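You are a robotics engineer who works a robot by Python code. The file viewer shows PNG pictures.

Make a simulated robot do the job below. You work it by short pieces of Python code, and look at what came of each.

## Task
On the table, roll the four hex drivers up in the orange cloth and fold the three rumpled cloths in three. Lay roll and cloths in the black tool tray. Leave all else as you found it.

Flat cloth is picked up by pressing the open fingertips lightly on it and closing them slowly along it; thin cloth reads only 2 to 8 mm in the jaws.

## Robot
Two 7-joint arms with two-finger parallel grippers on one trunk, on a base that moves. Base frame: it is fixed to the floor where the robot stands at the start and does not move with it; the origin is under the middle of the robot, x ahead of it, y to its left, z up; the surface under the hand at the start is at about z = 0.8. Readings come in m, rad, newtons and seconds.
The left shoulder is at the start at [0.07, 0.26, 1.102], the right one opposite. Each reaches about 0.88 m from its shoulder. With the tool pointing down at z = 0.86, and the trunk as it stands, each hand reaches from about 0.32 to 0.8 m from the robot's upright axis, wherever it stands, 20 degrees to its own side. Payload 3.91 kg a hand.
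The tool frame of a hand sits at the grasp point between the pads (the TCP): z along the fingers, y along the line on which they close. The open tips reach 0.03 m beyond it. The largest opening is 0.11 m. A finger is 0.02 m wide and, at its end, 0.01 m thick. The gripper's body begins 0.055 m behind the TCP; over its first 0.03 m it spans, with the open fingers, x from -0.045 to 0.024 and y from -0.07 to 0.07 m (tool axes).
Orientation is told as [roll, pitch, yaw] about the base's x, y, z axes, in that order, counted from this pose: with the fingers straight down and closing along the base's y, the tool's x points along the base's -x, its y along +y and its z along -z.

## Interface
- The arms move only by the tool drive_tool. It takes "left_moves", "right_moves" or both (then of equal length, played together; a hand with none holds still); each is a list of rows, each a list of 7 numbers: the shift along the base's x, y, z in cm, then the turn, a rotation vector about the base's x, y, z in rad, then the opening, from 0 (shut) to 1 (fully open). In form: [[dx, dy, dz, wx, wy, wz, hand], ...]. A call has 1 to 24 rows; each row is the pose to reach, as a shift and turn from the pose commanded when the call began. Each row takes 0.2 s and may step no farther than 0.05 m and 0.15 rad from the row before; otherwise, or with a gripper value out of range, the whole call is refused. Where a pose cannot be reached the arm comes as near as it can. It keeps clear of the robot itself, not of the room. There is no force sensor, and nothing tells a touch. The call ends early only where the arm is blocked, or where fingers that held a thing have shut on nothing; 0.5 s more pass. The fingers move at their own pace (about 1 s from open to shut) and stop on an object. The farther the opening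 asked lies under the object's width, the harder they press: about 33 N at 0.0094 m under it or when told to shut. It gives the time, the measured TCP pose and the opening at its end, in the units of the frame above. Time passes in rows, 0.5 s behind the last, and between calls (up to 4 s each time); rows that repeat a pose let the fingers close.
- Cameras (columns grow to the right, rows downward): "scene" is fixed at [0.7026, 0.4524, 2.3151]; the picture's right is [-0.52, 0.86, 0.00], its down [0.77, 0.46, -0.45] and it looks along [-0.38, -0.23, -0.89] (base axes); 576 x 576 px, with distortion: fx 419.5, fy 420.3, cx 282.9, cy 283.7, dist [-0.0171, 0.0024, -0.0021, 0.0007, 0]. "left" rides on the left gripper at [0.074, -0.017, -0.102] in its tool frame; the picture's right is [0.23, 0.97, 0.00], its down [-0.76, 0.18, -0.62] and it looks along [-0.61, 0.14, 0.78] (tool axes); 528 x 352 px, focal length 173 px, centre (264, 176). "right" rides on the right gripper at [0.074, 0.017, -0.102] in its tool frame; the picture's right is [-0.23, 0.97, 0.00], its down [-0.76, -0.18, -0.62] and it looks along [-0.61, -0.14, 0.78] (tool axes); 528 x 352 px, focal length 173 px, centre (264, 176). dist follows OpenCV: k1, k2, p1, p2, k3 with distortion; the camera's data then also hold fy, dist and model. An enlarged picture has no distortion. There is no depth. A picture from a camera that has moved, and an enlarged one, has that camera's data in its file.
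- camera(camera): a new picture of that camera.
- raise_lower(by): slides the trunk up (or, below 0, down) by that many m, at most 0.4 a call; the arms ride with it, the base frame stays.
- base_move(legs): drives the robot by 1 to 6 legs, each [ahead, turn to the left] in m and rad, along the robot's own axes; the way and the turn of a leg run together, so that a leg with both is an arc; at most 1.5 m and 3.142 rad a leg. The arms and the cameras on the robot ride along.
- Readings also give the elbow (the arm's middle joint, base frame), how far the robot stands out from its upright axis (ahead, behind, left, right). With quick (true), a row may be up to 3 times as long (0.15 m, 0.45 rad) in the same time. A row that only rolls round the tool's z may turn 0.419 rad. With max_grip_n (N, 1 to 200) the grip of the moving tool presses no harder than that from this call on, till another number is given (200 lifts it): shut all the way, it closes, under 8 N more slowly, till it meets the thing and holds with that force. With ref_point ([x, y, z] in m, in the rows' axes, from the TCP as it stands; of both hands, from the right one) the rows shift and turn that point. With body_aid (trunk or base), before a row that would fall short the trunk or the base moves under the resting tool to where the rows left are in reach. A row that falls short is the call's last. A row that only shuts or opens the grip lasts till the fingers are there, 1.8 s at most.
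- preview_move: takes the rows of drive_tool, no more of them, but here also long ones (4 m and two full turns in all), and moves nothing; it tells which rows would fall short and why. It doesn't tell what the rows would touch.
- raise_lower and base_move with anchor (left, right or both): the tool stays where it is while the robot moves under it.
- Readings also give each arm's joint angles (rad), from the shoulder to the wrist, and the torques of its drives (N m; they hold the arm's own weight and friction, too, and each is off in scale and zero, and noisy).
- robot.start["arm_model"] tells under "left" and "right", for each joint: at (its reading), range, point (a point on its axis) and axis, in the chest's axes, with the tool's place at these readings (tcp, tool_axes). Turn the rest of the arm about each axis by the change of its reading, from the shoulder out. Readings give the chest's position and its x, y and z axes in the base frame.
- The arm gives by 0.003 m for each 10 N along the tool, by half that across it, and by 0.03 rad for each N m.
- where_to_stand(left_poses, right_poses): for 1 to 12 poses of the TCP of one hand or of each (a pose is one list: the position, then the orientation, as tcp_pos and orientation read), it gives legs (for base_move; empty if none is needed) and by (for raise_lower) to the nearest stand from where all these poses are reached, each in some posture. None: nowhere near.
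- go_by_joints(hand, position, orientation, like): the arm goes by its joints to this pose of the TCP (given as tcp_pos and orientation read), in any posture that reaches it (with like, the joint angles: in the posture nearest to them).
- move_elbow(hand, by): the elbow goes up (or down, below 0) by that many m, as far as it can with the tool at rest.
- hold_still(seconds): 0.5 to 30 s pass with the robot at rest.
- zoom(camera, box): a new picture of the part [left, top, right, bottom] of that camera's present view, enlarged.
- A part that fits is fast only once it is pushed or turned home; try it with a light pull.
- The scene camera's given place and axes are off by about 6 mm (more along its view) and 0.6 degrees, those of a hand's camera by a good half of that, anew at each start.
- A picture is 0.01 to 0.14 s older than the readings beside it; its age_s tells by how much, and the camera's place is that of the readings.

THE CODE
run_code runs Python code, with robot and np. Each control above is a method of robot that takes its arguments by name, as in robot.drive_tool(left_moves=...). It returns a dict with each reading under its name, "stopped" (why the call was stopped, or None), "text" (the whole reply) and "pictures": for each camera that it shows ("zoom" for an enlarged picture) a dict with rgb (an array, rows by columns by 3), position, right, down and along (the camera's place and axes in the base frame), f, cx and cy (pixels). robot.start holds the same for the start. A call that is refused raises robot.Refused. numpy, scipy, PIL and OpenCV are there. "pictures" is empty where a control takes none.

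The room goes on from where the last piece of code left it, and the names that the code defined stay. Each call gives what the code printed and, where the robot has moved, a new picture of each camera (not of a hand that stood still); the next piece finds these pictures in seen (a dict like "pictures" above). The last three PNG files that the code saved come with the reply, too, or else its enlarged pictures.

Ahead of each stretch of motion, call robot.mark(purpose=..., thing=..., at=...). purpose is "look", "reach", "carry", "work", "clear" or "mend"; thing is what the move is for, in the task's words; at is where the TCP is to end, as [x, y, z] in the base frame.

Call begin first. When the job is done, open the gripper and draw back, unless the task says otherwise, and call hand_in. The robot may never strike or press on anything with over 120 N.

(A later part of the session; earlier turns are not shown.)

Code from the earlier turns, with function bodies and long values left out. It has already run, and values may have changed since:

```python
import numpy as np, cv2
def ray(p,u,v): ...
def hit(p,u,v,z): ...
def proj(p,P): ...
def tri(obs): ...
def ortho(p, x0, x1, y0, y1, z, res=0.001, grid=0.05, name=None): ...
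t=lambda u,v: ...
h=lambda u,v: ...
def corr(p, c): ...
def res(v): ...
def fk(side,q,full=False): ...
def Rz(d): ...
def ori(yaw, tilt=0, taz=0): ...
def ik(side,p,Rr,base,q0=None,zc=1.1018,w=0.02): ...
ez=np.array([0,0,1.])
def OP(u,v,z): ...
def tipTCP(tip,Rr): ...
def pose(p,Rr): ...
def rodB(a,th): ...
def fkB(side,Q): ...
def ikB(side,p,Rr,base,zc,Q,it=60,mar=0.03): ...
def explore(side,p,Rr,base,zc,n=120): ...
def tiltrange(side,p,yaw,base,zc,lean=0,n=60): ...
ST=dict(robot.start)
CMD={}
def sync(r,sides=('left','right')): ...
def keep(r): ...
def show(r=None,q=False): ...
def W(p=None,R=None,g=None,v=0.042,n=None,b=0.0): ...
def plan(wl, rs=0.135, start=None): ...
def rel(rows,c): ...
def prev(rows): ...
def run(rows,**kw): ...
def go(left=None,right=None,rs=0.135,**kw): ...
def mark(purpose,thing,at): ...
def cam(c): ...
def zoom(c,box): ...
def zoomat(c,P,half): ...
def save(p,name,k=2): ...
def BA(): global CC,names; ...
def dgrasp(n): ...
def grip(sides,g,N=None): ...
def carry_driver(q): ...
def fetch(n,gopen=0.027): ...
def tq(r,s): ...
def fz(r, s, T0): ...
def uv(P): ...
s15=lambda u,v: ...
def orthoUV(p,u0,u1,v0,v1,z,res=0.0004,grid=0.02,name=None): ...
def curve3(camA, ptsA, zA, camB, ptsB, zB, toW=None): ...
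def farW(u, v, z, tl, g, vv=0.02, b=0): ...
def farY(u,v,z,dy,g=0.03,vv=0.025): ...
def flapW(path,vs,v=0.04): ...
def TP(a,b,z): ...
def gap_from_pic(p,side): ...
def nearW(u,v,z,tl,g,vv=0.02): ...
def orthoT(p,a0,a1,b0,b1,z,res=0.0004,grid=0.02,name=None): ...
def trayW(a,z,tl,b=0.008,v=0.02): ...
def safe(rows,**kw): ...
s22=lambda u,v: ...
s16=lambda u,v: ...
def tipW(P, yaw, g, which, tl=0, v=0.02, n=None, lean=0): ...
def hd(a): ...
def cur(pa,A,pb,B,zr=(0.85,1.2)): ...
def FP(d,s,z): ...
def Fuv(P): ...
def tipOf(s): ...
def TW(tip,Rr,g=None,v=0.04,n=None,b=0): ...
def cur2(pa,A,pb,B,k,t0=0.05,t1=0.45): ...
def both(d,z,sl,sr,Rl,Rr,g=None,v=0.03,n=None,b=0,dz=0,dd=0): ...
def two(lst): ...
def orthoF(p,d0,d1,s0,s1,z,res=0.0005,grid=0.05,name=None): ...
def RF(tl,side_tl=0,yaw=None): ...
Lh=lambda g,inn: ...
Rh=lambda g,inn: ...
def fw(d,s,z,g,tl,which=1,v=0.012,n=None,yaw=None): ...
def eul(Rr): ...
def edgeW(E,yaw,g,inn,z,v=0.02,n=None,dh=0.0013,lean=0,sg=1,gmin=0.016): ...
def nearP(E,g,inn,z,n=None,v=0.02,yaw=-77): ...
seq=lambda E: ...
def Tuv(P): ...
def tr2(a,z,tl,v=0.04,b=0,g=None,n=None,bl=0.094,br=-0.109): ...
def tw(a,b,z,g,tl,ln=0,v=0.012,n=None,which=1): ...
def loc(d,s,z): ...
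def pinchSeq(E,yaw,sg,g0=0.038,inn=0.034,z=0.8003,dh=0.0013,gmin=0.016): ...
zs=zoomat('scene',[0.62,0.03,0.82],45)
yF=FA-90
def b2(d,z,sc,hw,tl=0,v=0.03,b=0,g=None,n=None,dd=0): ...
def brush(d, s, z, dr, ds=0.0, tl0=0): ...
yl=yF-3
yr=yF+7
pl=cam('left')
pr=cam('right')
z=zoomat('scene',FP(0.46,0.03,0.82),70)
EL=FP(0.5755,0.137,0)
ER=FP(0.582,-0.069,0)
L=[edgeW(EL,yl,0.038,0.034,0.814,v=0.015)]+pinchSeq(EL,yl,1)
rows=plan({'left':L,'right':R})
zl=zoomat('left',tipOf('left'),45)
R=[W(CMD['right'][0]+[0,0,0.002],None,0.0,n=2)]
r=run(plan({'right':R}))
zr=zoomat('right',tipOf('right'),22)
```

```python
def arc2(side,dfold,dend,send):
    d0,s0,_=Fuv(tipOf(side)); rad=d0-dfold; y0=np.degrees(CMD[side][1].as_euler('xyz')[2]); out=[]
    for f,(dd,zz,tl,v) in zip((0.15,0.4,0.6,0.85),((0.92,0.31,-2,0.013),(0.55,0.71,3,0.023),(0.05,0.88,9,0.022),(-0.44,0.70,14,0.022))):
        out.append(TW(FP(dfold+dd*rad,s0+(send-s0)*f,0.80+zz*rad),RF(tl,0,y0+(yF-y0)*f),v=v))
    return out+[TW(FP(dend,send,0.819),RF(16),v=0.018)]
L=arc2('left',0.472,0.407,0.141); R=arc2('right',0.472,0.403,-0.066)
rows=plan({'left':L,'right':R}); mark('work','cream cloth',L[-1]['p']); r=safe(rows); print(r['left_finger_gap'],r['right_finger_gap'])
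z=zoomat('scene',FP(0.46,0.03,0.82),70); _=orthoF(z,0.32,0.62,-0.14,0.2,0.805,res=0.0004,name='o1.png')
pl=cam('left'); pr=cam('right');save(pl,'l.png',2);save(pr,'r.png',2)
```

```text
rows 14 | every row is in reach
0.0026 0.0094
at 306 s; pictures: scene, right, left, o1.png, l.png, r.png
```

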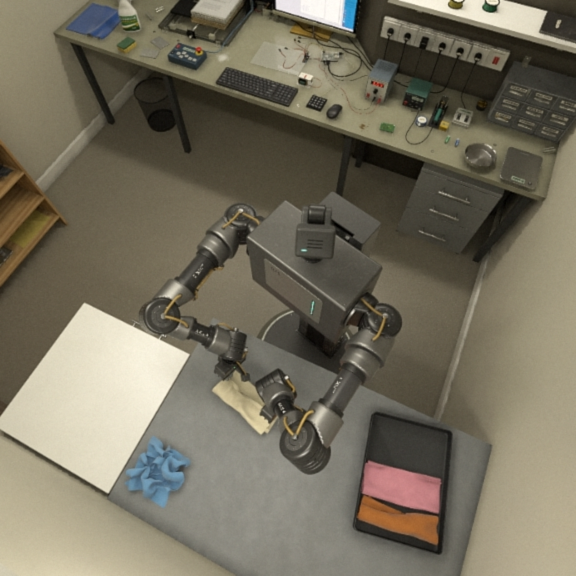

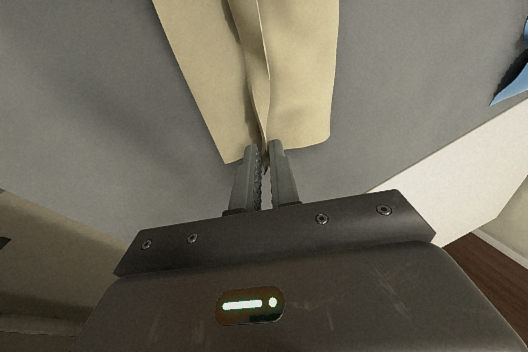

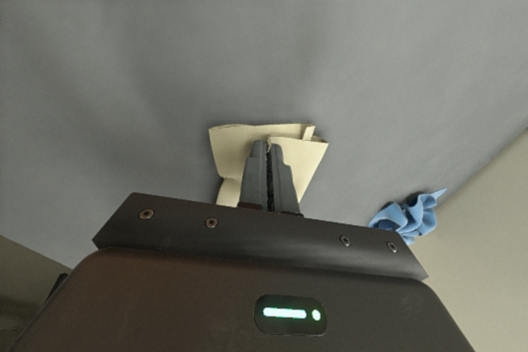

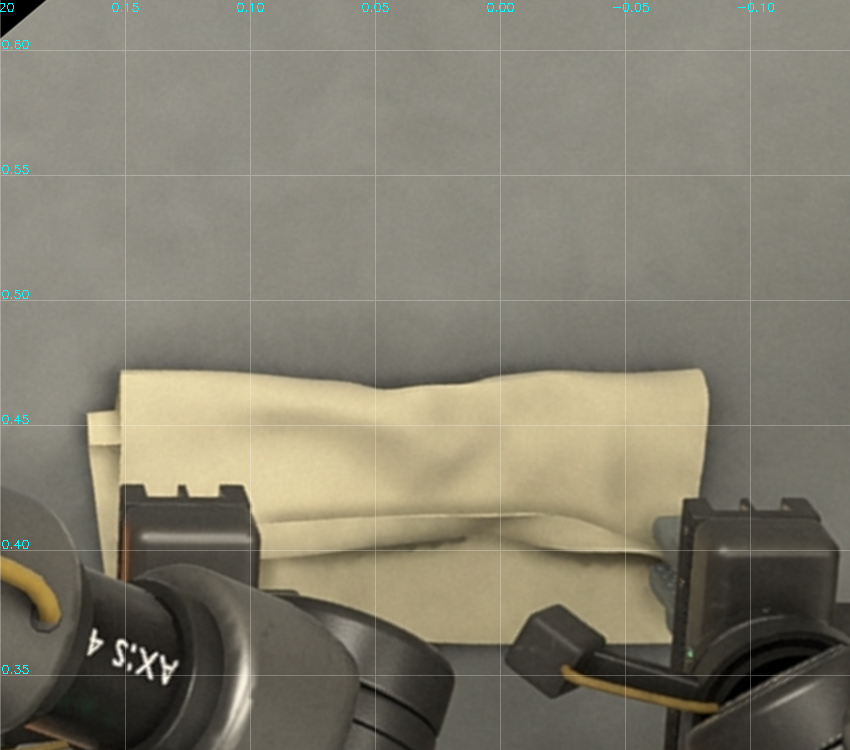

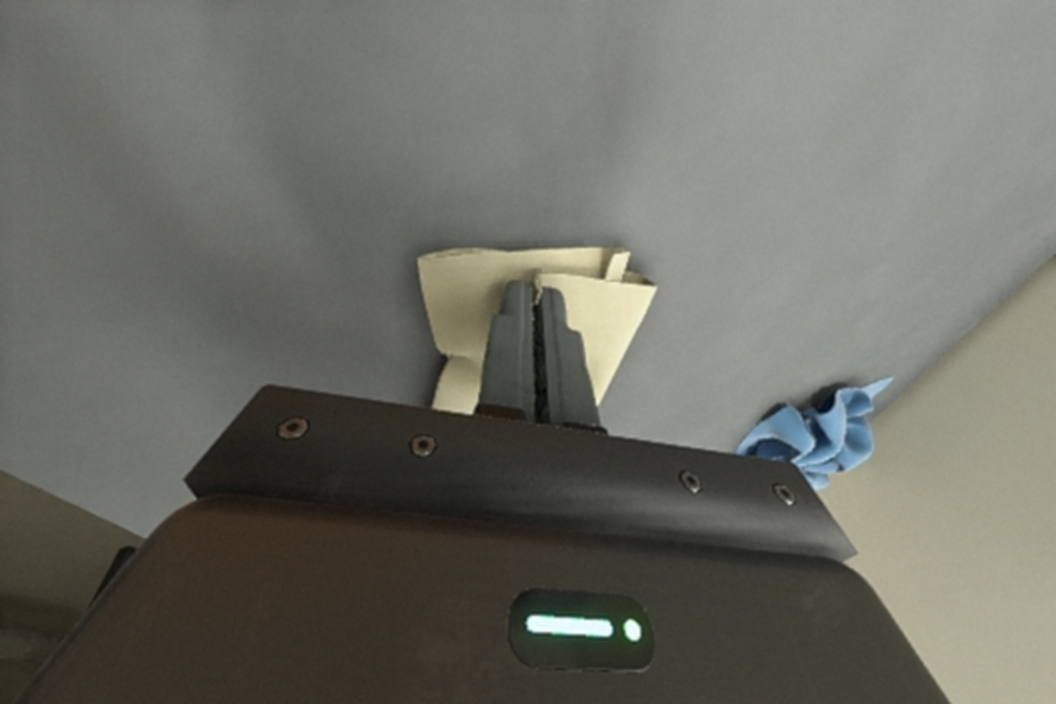

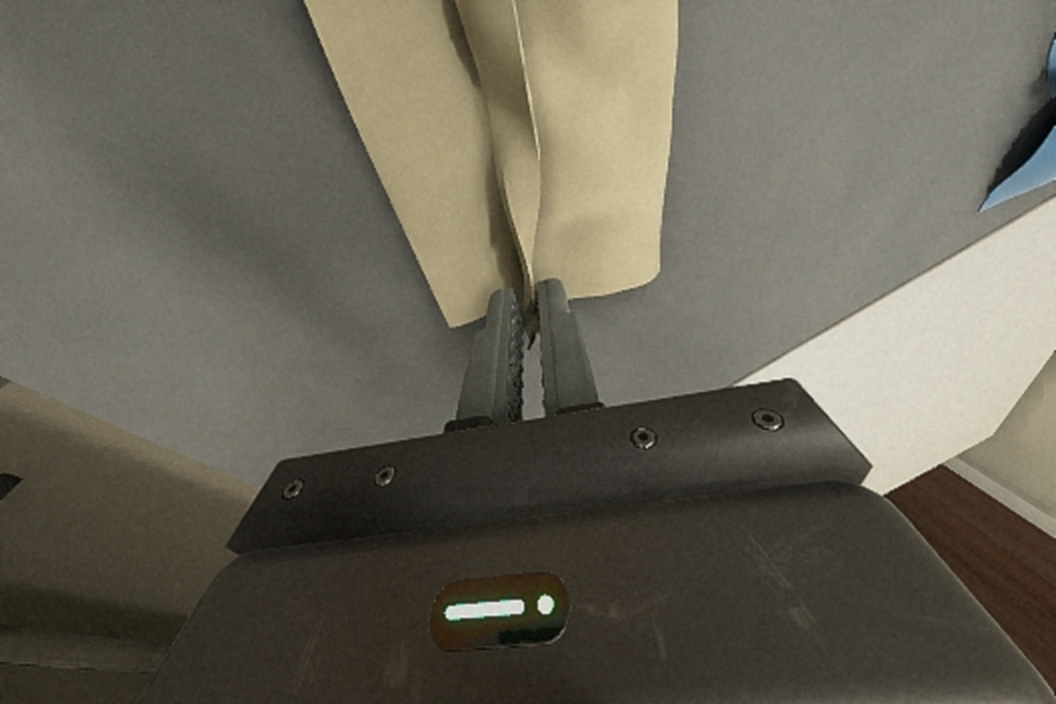

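```python
L=brush(0.407,0.141,0.8085,-1,0.004,8); R=brush(0.405,-0.066,0.8085,-1,-0.002,8)
rows=plan({'left':L,'right':R}); mark('work','cream cloth',L[-1]['p']); r=safe(rows); print(r['left_finger_gap'],r['right_finger_gap'])
z=zoomat('scene',FP(0.46,0.03,0.82),70); _=orthoF(z,0.30,0.55,-0.14,0.2,0.805,res=0.0004,name='o1.png')
pl=cam('left'); pr=cam('right');save(pl,'l.png',2);save(pr,'r.png',2)
```

```text
rows 11 | every row is in reach
0.0292 0.0294
at 309 s; pictures: scene, right, left, o1.png, l.png, r.png
```

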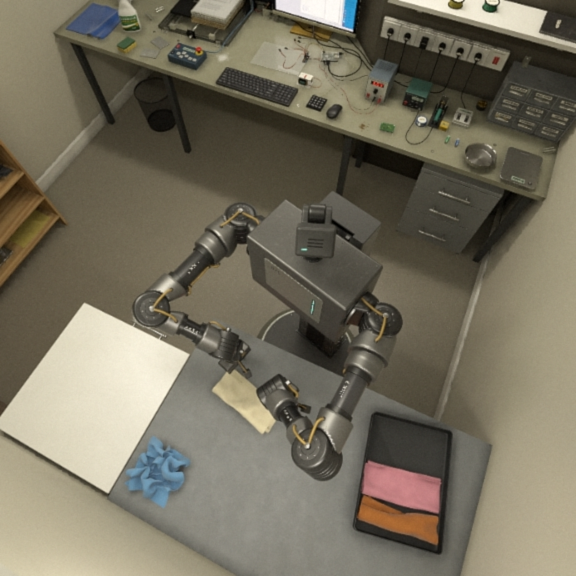

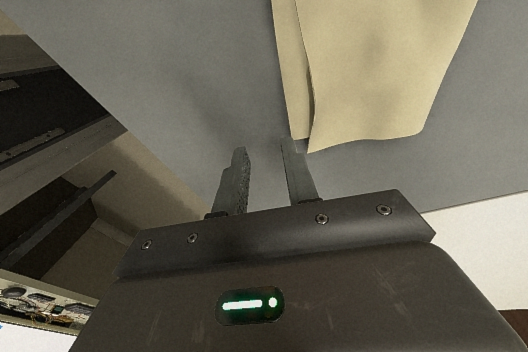

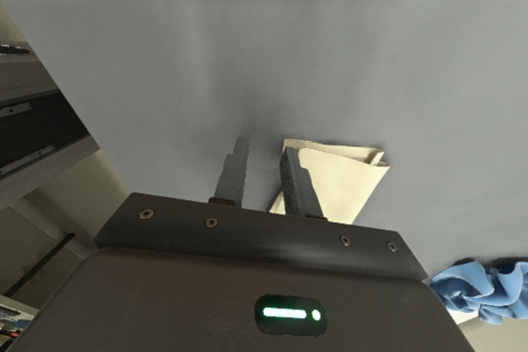

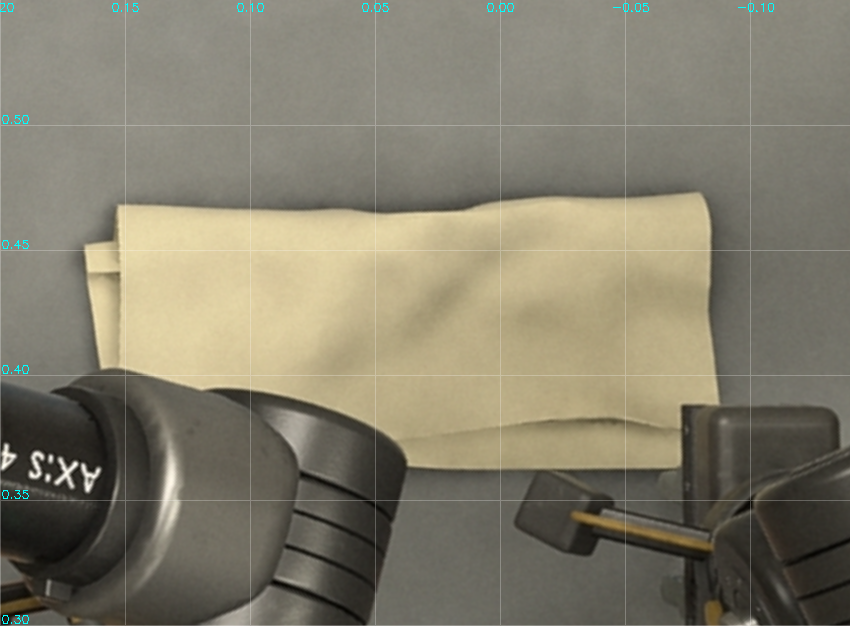

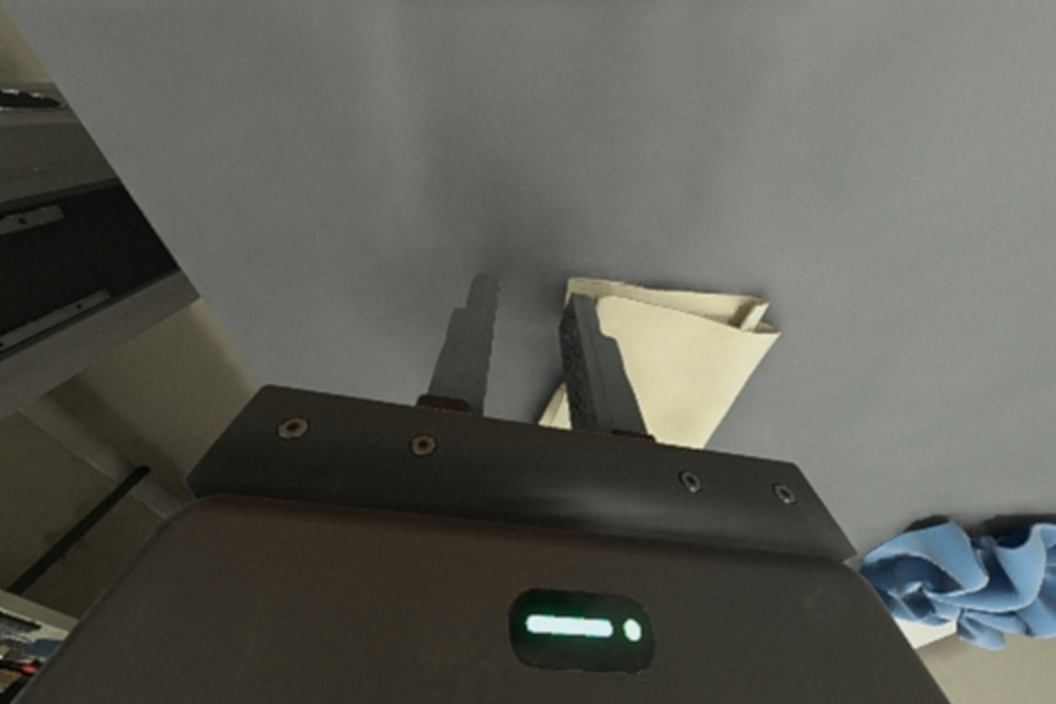

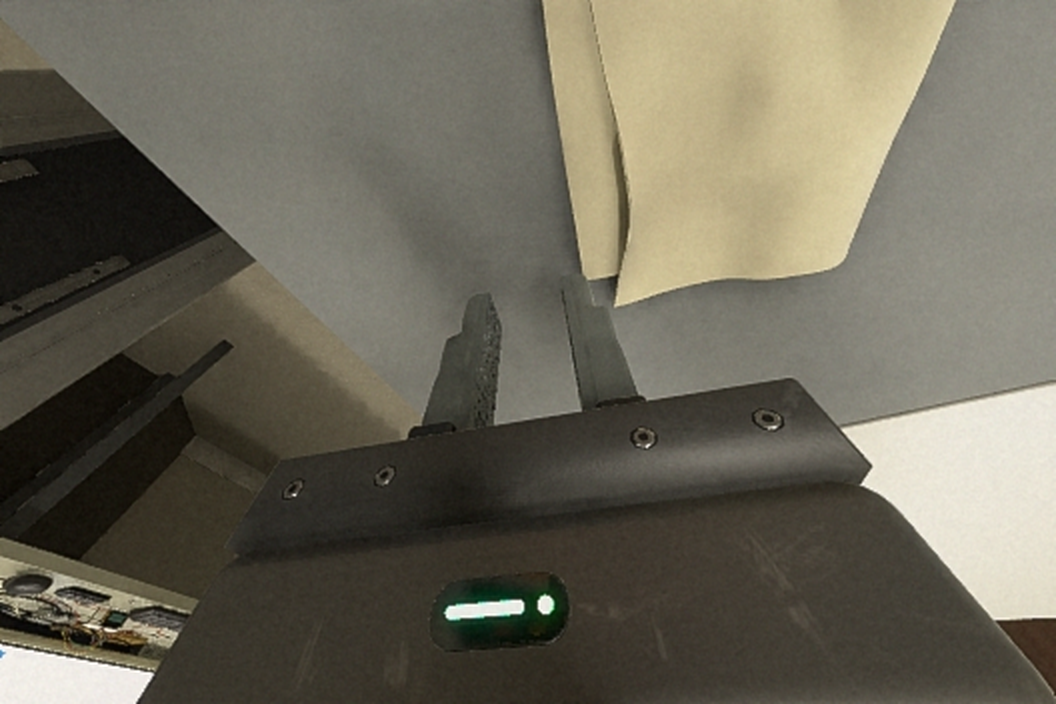

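```python
def stripPinch(E,yaw):
    w=lambda g,inn,z,n=1,v=0.02: nearP(E,g,inn,z,n=n,v=v,yaw=yaw)
    return [w(0.05,0.036,0.826,None),w(0.05,0.044,0.812),w(0.05,0.044,0.8036,2),w(0.05,0.044,0.8036)]+[w(g,0.044,0.8036) for g in (0.045,0.040,0.035,0.030,0.025)]+[w(0.019,0.043,0.804),w(0.013,0.041,0.804),w(0.0,0.037,0.804),w(0.0,0.037,0.804,2)]
EL=FP(0.361,0.132,0); ER=FP(0.3625,-0.059,0)
L=stripPinch(EL,yF); R=stripPinch(ER,yF)
rows=plan({'left':L,'right':R}); mark('reach','cream cloth',L[-1]['p']); r=safe(rows); print(r['left_finger_gap'],r['right_finger_gap'])
zl=zoomat('left',tipOf('left'),50); zr=zoomat('right',tipOf('right'),50); save(zl,'l.png',1.2); save(zr,'r.png',1.2)
assert min(r['left_finger_gap'],r['right_finger_gap'])>0.003
lst=[both(0.406,0.83,0.133,-0.060,RF(9),RF(9),v=0.014),both(0.45,0.89,0.12,-0.075,RF(8),RF(8),v=0.025,b=0.004),both(0.52,0.935,0.10,-0.096,RF(8,-3),RF(8),v=0.035)]
rows=plan(two(lst)); mark('carry','cream cloth',lst[-1][0]['p']); r=safe(rows); print(r['left_finger_gap'],r['right_finger_gap'])
z=zoomat('scene',FP(0.5,0,0.9),55); save(z,'z.png',1.4)
```

```text
rows 16 | every row is in reach
0.0054 0.0042
rows 9 | every row is in reach
0.0055 0.0035
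at 316 s; pictures: scene, right, left, l.png, r.png, z.png
```

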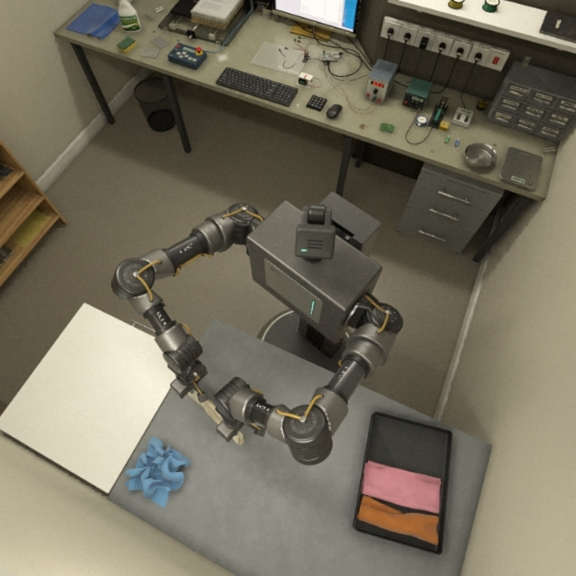

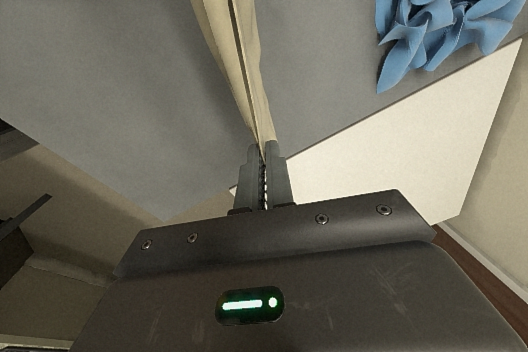

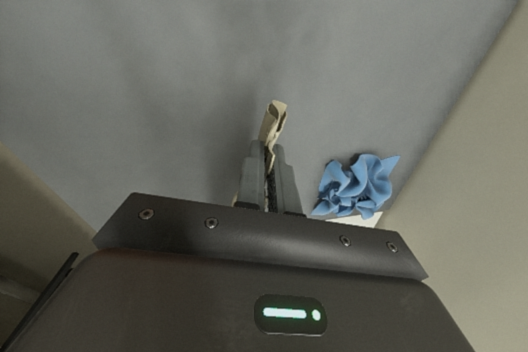

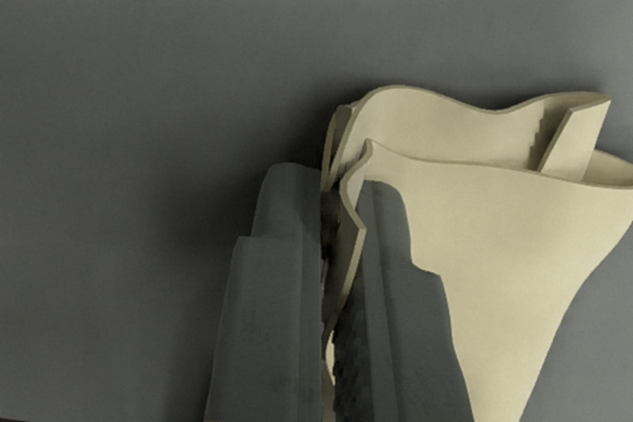

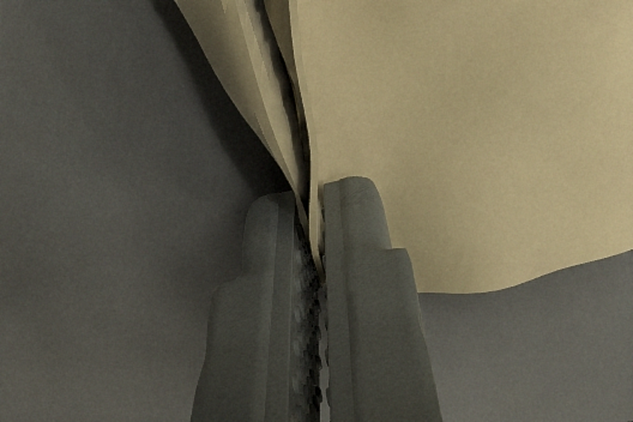

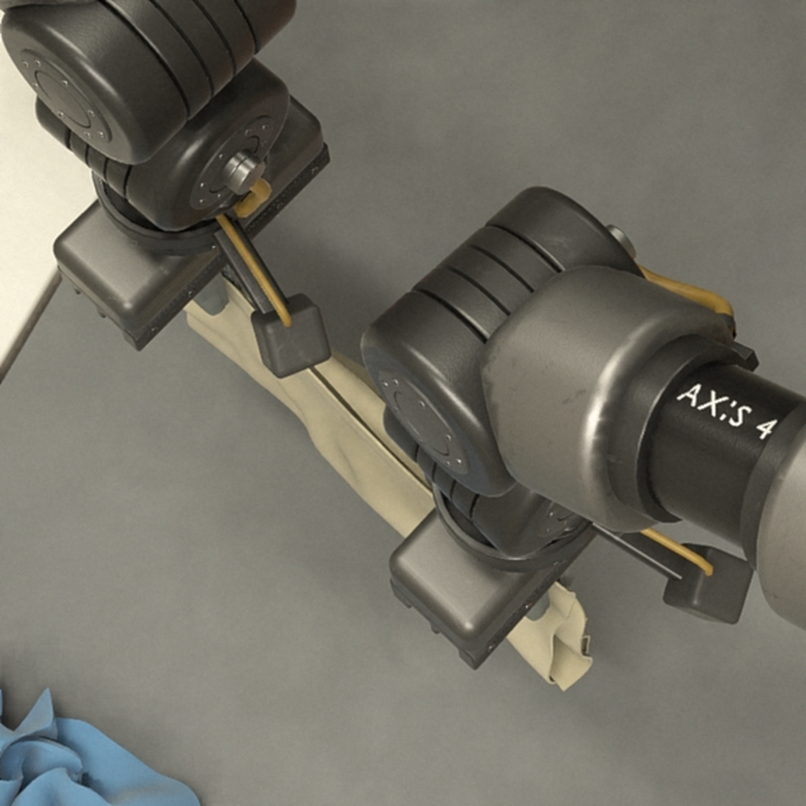

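```python
mark('carry','cream cloth',TP(0.0,0.092,0.93))
r=robot.base_move(legs=[[0.0,np.radians(48)-ST['robot x, y, heading'][2]]]); keep(r); sync(r); print(r['stopped'],r['robot x, y, heading'],r['left_finger_gap'],r['right_finger_gap'],r['left_elbow'])
print(Tuv(tipOf('left')),Tuv(tipOf('right')), np.linalg.norm(tipOf('left')-tipOf('right')))
kw=dict(bl=0.092,br=-0.104)
rows=plan(two([tr2(-0.005,0.935,10,0.035,0.004,**kw),tr2(0.002,0.903,10,0.018,**kw)]))
r=safe(rows); print(r['left_finger_gap'],r['right_finger_gap'],r['left_elbow'])
zl=zoomat('left',tipOf('left')-0.06*ez,70); zr=zoomat('right',tipOf('right')-0.03*ez,90); save(zl,'l.png',1.6); save(zr,'r.png',1.6)
z=zoomat('scene',TP(0,0,0.83),70); _=orthoT(z,-0.22,0.22,-0.17,0.2,0.825,0.0005,name='o2.png')
```

```text
None [0.1095, 0.2275, 0.828] 0.0053 0.0035 [0.186, 0.742, 1.331]
[-0.1184 -0.0624  0.9345] [-0.0152 -0.2301  0.935 ] 0.19689843962991904
rows 8 | every row is in reach
0.0053 0.0035 [0.2, 0.747, 1.27]
at 322 s; pictures: scene, right, left, l.png, r.png, o2.png
```

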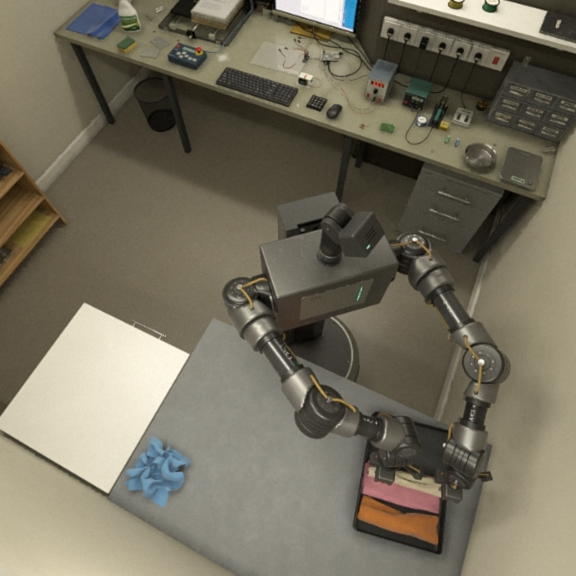

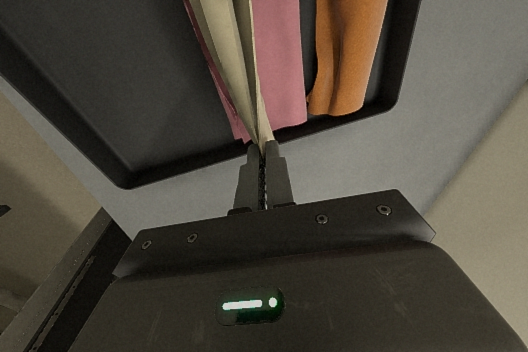

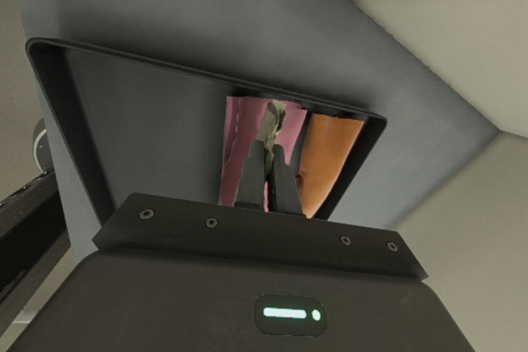

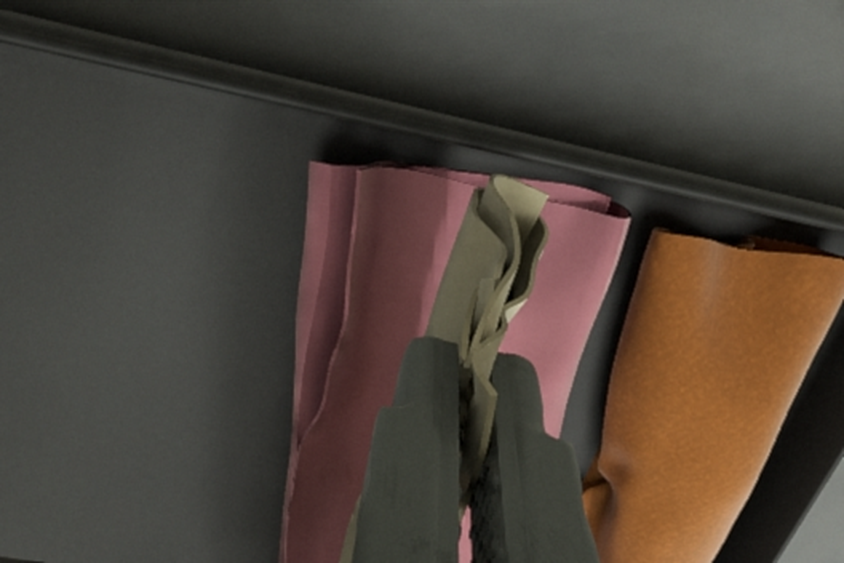

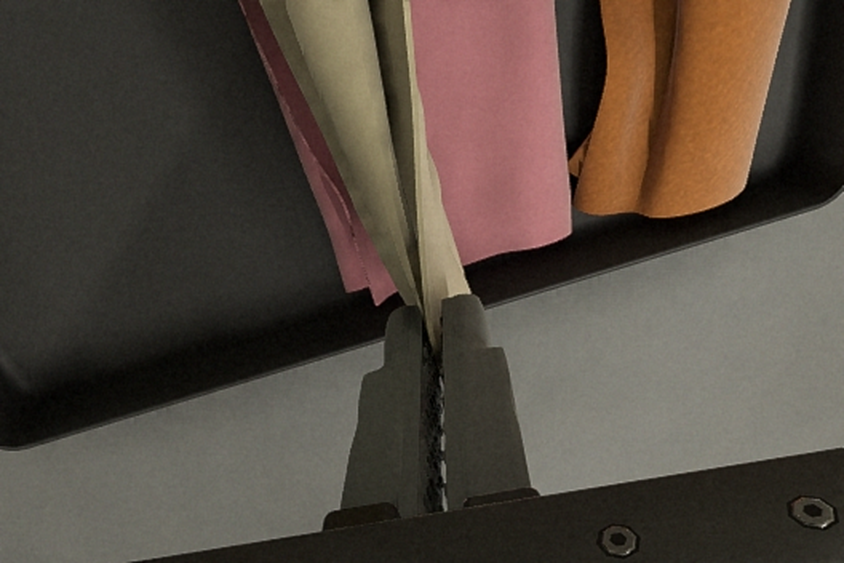

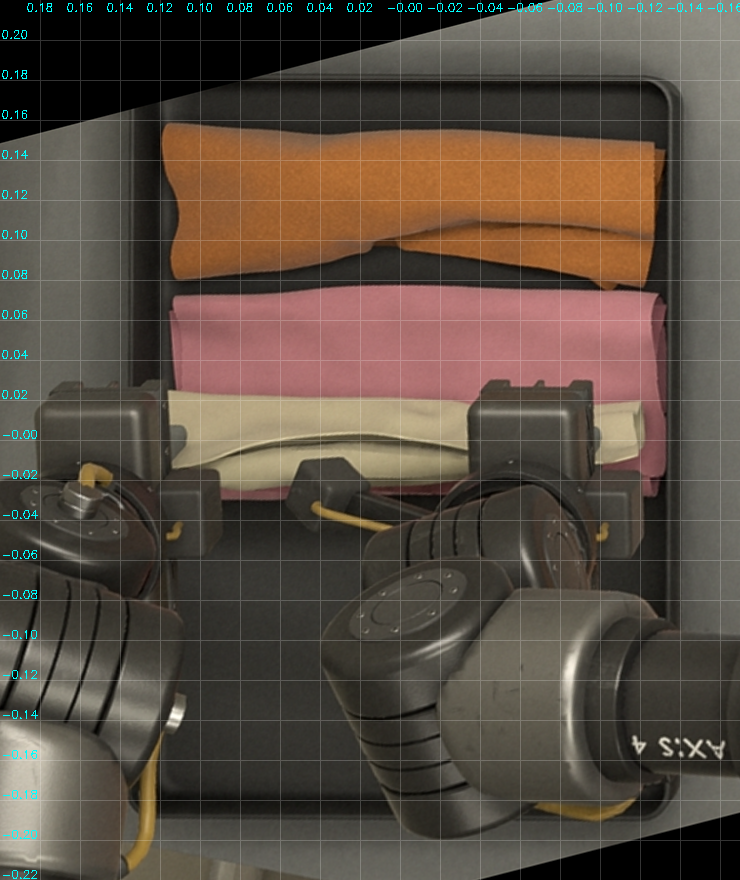

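```python
bl,br=0.0895,-0.107; kw=dict(bl=bl,br=br)
lst=[tr2(-0.004,0.883,10,0.014,b=0.002,**kw),tr2(-0.034,0.85,9,0.015,**kw),tr2(-0.062,0.8135,6,0.015,**kw),
     (tw(-0.062,bl,0.813,0.016,2,-3,n=1),tw(-0.062,br,0.813,0.016,2,n=1)),
     (tw(-0.064,bl,0.8125,0.04,-3,-2,n=2),tw(-0.064,br,0.8125,0.04,-3,n=2))]
rows=plan(two(lst)); mark('carry','cream cloth',lst[2][0]['p'])
r=safe(rows); print(r['left_finger_gap'],r['right_finger_gap'],r['left_elbow'])
zl=zoomat('left',tipOf('left'),70); zr=zoomat('right',tipOf('right'),70); save(zl,'l.png',1.6); save(zr,'r.png',1.6)
z=zoomat('scene',TP(0,0,0.83),70); _=orthoT(z,-0.22,0.22,-0.17,0.2,0.81,0.0005,name='o2.png')
```

```text
rows 11 | every row is in reach
0.0406 0.0401 [0.189, 0.759, 1.213]
at 325 s; pictures: scene, right, left, l.png, r.png, o2.png
```

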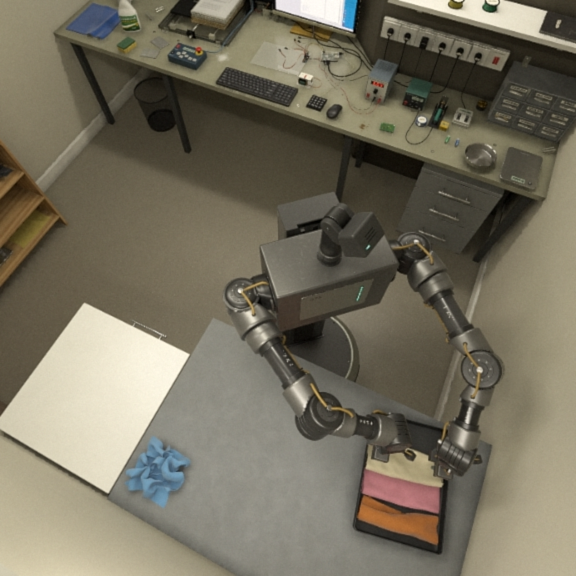

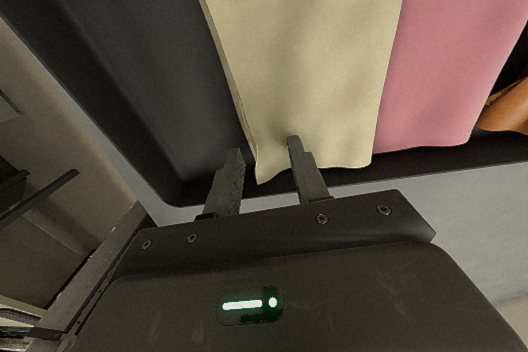

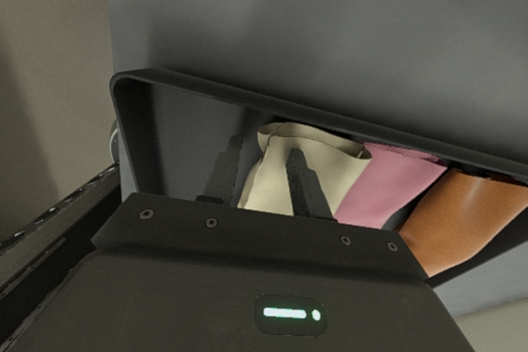

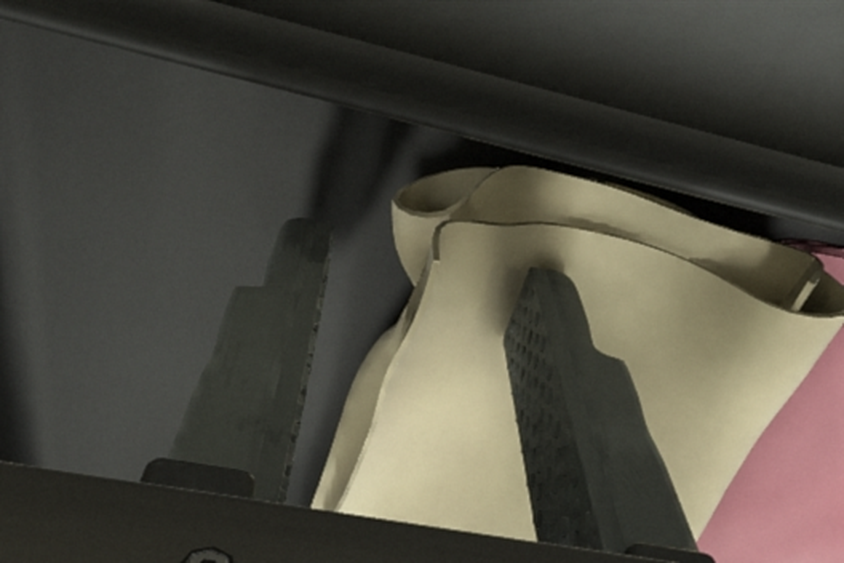

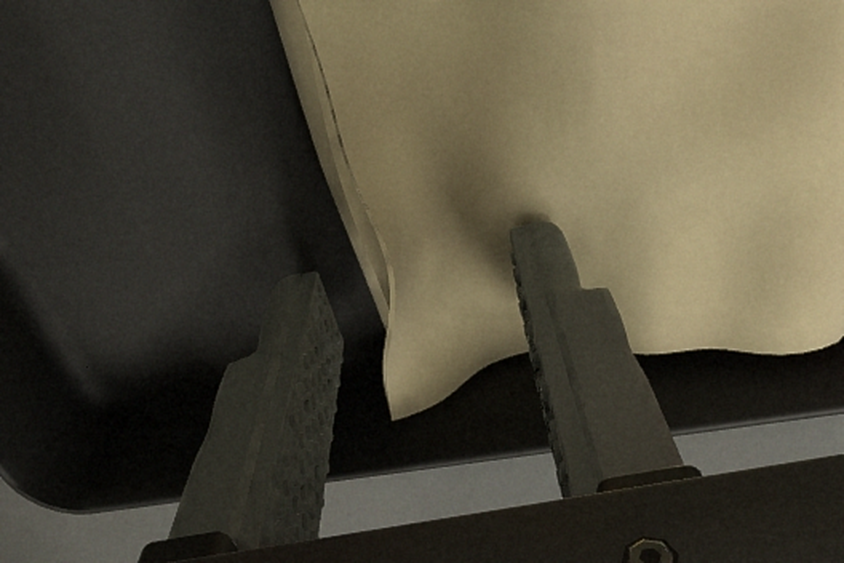

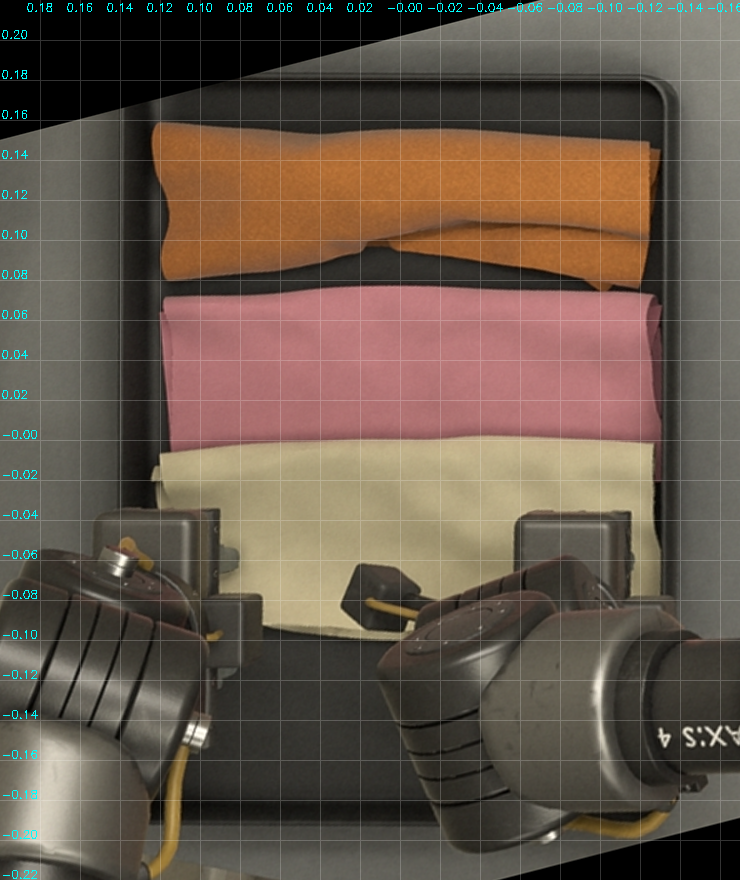

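```python
for base in [(0.11,0.227,-10),(0.11,0.227,-4),(0.135,0.222,-10)]:
  for zc_ in (1.224,1.15):
    o=[]
    for s,P in (('right',[0.822,-0.003,0.80]),('right',[0.80,-0.003,0.90]),('left',[0.80,0.11,0.80])):
        Rr=RF(3,0,-90); e=explore(s,tipTCP(P,Rr),Rr,base,zc_,80); e=e.get('B',(None,None,None)); o.append((None if e[0] is None else float(e[0]),e[2]))
    print(base,zc_,o)
zb=zoomat('scene',[0.81,0.06,0.81],34); _=ortho(zb,0.76,0.89,-0.05,0.17,0.805,res=0.0002,grid=0.01,name='o1.png')
```

```text
(0.11, 0.227, -10) 1.224 [(None, None), (0.26, [0.5, -0.05, 1.13]), (None, None)]
(0.11, 0.227, -10) 1.15 [(0.19, [0.5, -0.02, 1.07]), (0.25, [0.51, -0.05, 1.1]), (0.09, [0.55, 0.29, 1.07])]
(0.11, 0.227, -4) 1.224 [(0.33, [0.51, -0.04, 1.08]), (0.29, [0.54, -0.04, 1.24]), (None, None)]
(0.11, 0.227, -4) 1.15 [(0.36, [0.53, -0.05, 1.04]), (0.19, [0.53, -0.04, 1.22]), (None, None)]
(0.135, 0.222, -10) 1.224 [(0.23, [0.52, -0.04, 1.1]), (0.25, [0.54, -0.03, 1.23]), (0.11, [0.56, 0.29, 1.09])]
(0.135, 0.222, -10) 1.15 [(0.26, [0.52, -0.05, 1.04]), (0.25, [0.53, -0.03, 1.21]), (0.09, [0.55, 0.29, 1.0])]
at 325 s; pictures: o1.png
```

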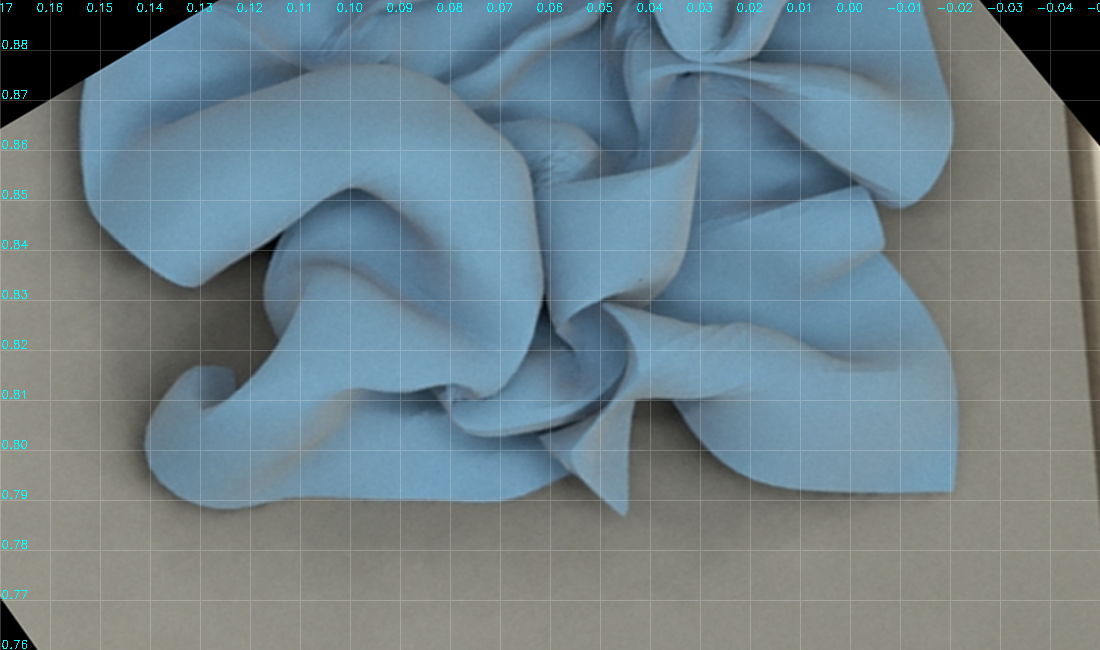

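```python
hb=np.degrees(ST['robot x, y, heading'][2])
L=[tw(-0.088,bl,0.814,0.04,-3,-2,v=0.008),tw(-0.10,bl-0.003,0.87,0.04,0,0,v=0.03),TW(loc(0.52,0.08,0.905),RF(2,0,hb-90),0.04,v=0.045)]
R=[tw(-0.088,br,0.814,0.04,-3,v=0.008),tw(-0.10,br-0.003,0.87,0.04,0,v=0.03),TW(loc(0.655,-0.135,0.89),RF(4,0,hb-80),0.04,v=0.045)]
L[1]['b']=R[1]['b']=0.006
rows=plan({'left':L,'right':R}); mark('clear','cream cloth',L[-1]['p'])
r=safe(rows); t0=r['time_s']
mark('reach','blue cloth',[0.757,-0.01,0.92])
r=robot.base_move(legs=[[0.028,-np.radians(hb+10)]]); keep(r); sync(r); print(r['stopped'],r['robot x, y, heading'],r['time_s']-t0,r['chest position'])
print(tipOf('left'),tipOf('right'))
zr=zoomat('right',[0.81,0.0,0.81],45); save(zr,'r.png',2); _=ortho(zr,0.76,0.89,-0.05,0.08,0.802,res=0.0002,grid=0.01,name='o1.png')
z=zoomat('scene',TP(0,0,0.83),70); _=orthoT(z,-0.22,0.22,-0.17,0.2,0.81,0.0005,name='o2.png')
```

```text
rows 12 | every row is in reach
None [0.1333, 0.2359, -0.182] 3.3000000000000114 [0.1342, 0.2336, 1.223]
[0.6617 0.2182 0.9067] [ 0.756  -0.0172  0.89  ]
at 332 s; pictures: scene, right, left, r.png, o1.png, o2.png
```

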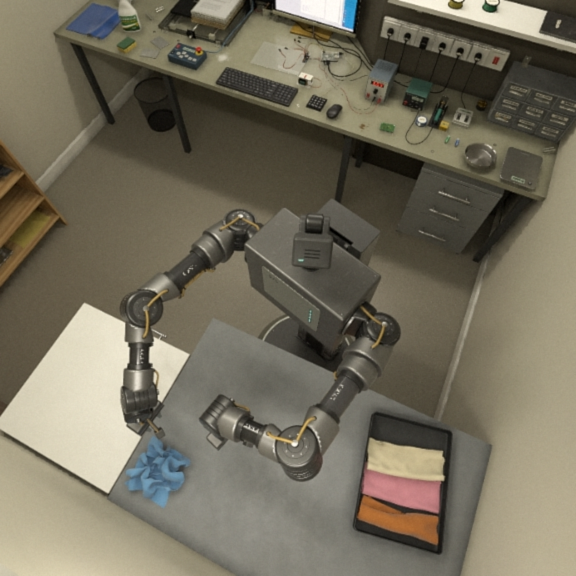

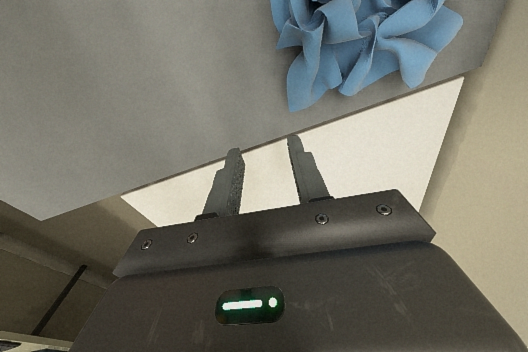

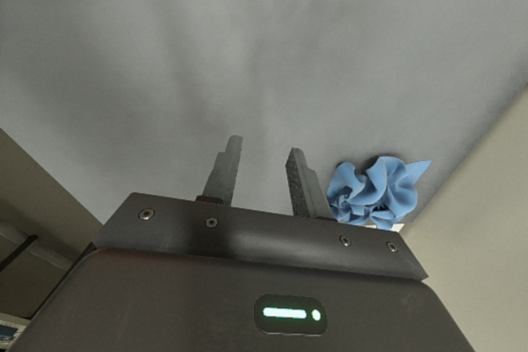

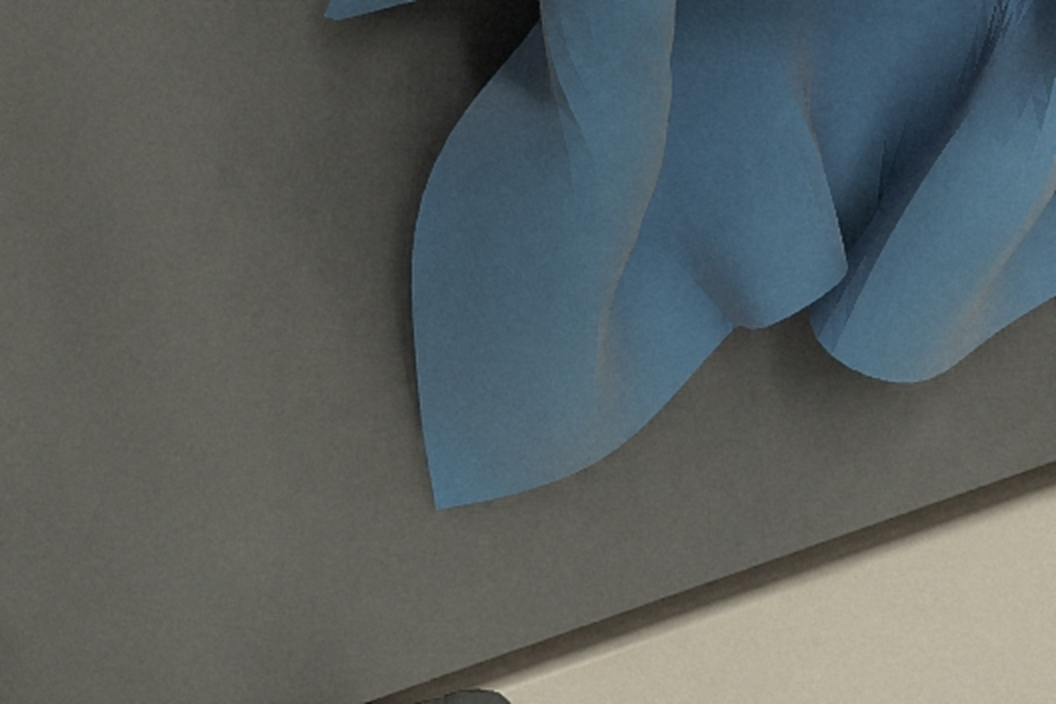

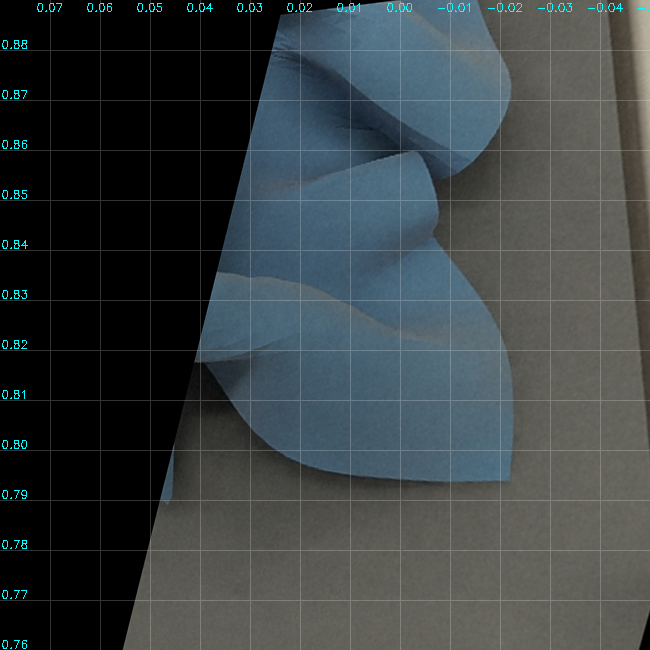

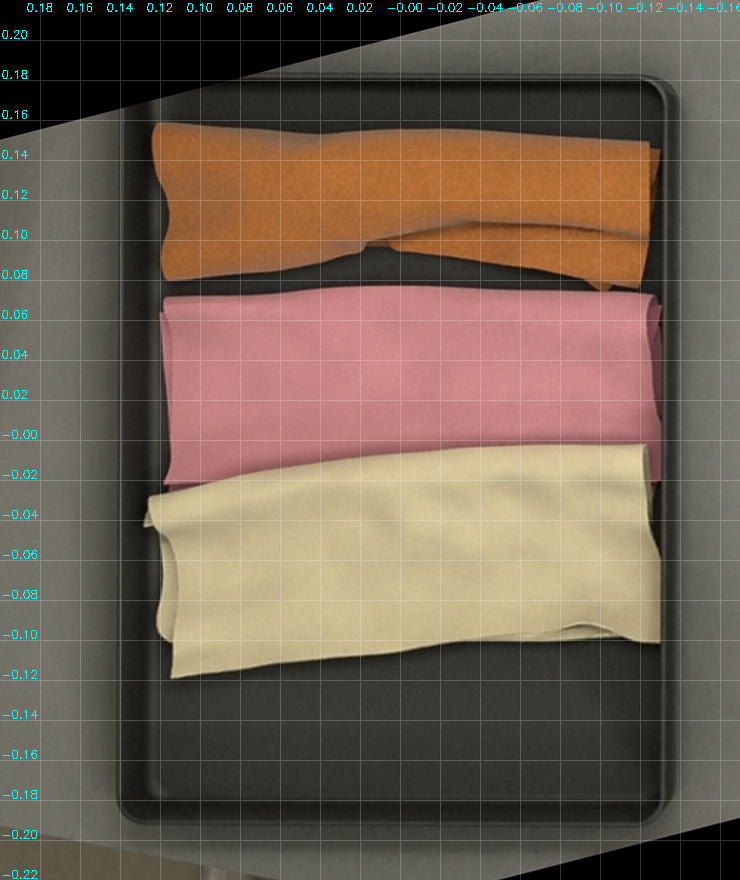

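```python
ER=np.array([0.7932,-0.006,0]); yr=-90
R=[edgeW(ER,yr,0.036,0.031,0.825,sg=-1,v=0.03),edgeW(ER,yr,0.036,0.031,0.813,sg=-1,v=0.015)]+pinchSeq(ER,yr,-1,0.036,0.031)
rows=plan({'right':R}); mark('reach','blue cloth',R[-1]['p'])
r=safe(rows); print(r['right_finger_gap'],r['right_tcp_pos'],CMD['right'][0])
zr=zoomat('right',tipOf('right'),45); save(zr,'r0.png',1.4)
assert 0.0012<r['right_finger_gap']<0.007
R=[TW([0.808,-0.014,0.83],RF(3,0,-90),v=0.016,b=0.003),TW([0.76,-0.06,0.875],RF(3,0,-95),v=0.024,b=0.004),TW([0.69,-0.115,0.885],RF(3,0,-105),v=0.024)]
rows=plan({'right':R}); mark('work','blue cloth',R[-1]['p'])
r=safe(rows); print(r['right_finger_gap'])
zs=zoomat('scene',[0.80,0.03,0.82],50); _=ortho(zs,0.64,0.98,-0.15,0.19,0.805,res=0.00035,name='o1.png')
zl=zoomat('left',[0.76,0.09,0.81],40); save(zl,'l.png',1.6)
```

```text
rows 16 | right hand would fall short: row 3, 4, 5, 6, 7, 8, 9, 10, 11, 12, 13, 14, 15, 16 (row 3: joint 3 at its end (1 is at the shoulder); short by 0.009 m and 0.0 rad; another posture of the arm reaches the last pose; with body_aid the robot looks for a place from which the rows are in reach)
Traceback (most recent call last):
  File "code141", line 4, in <module>
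    r=safe(rows); print(r['right_finger_gap'],r['right_tcp_pos'],CMD['right'][0])
  File "code66", line 5, in safe
    assert 'every row is in reach' in r['text'], 'not in reach'
           ^^^^^^^^^^^^^^^^^^^^^^^^^^^^^^^^^^^^
AssertionError: not in reach
at 332 s; pictures: scene
```

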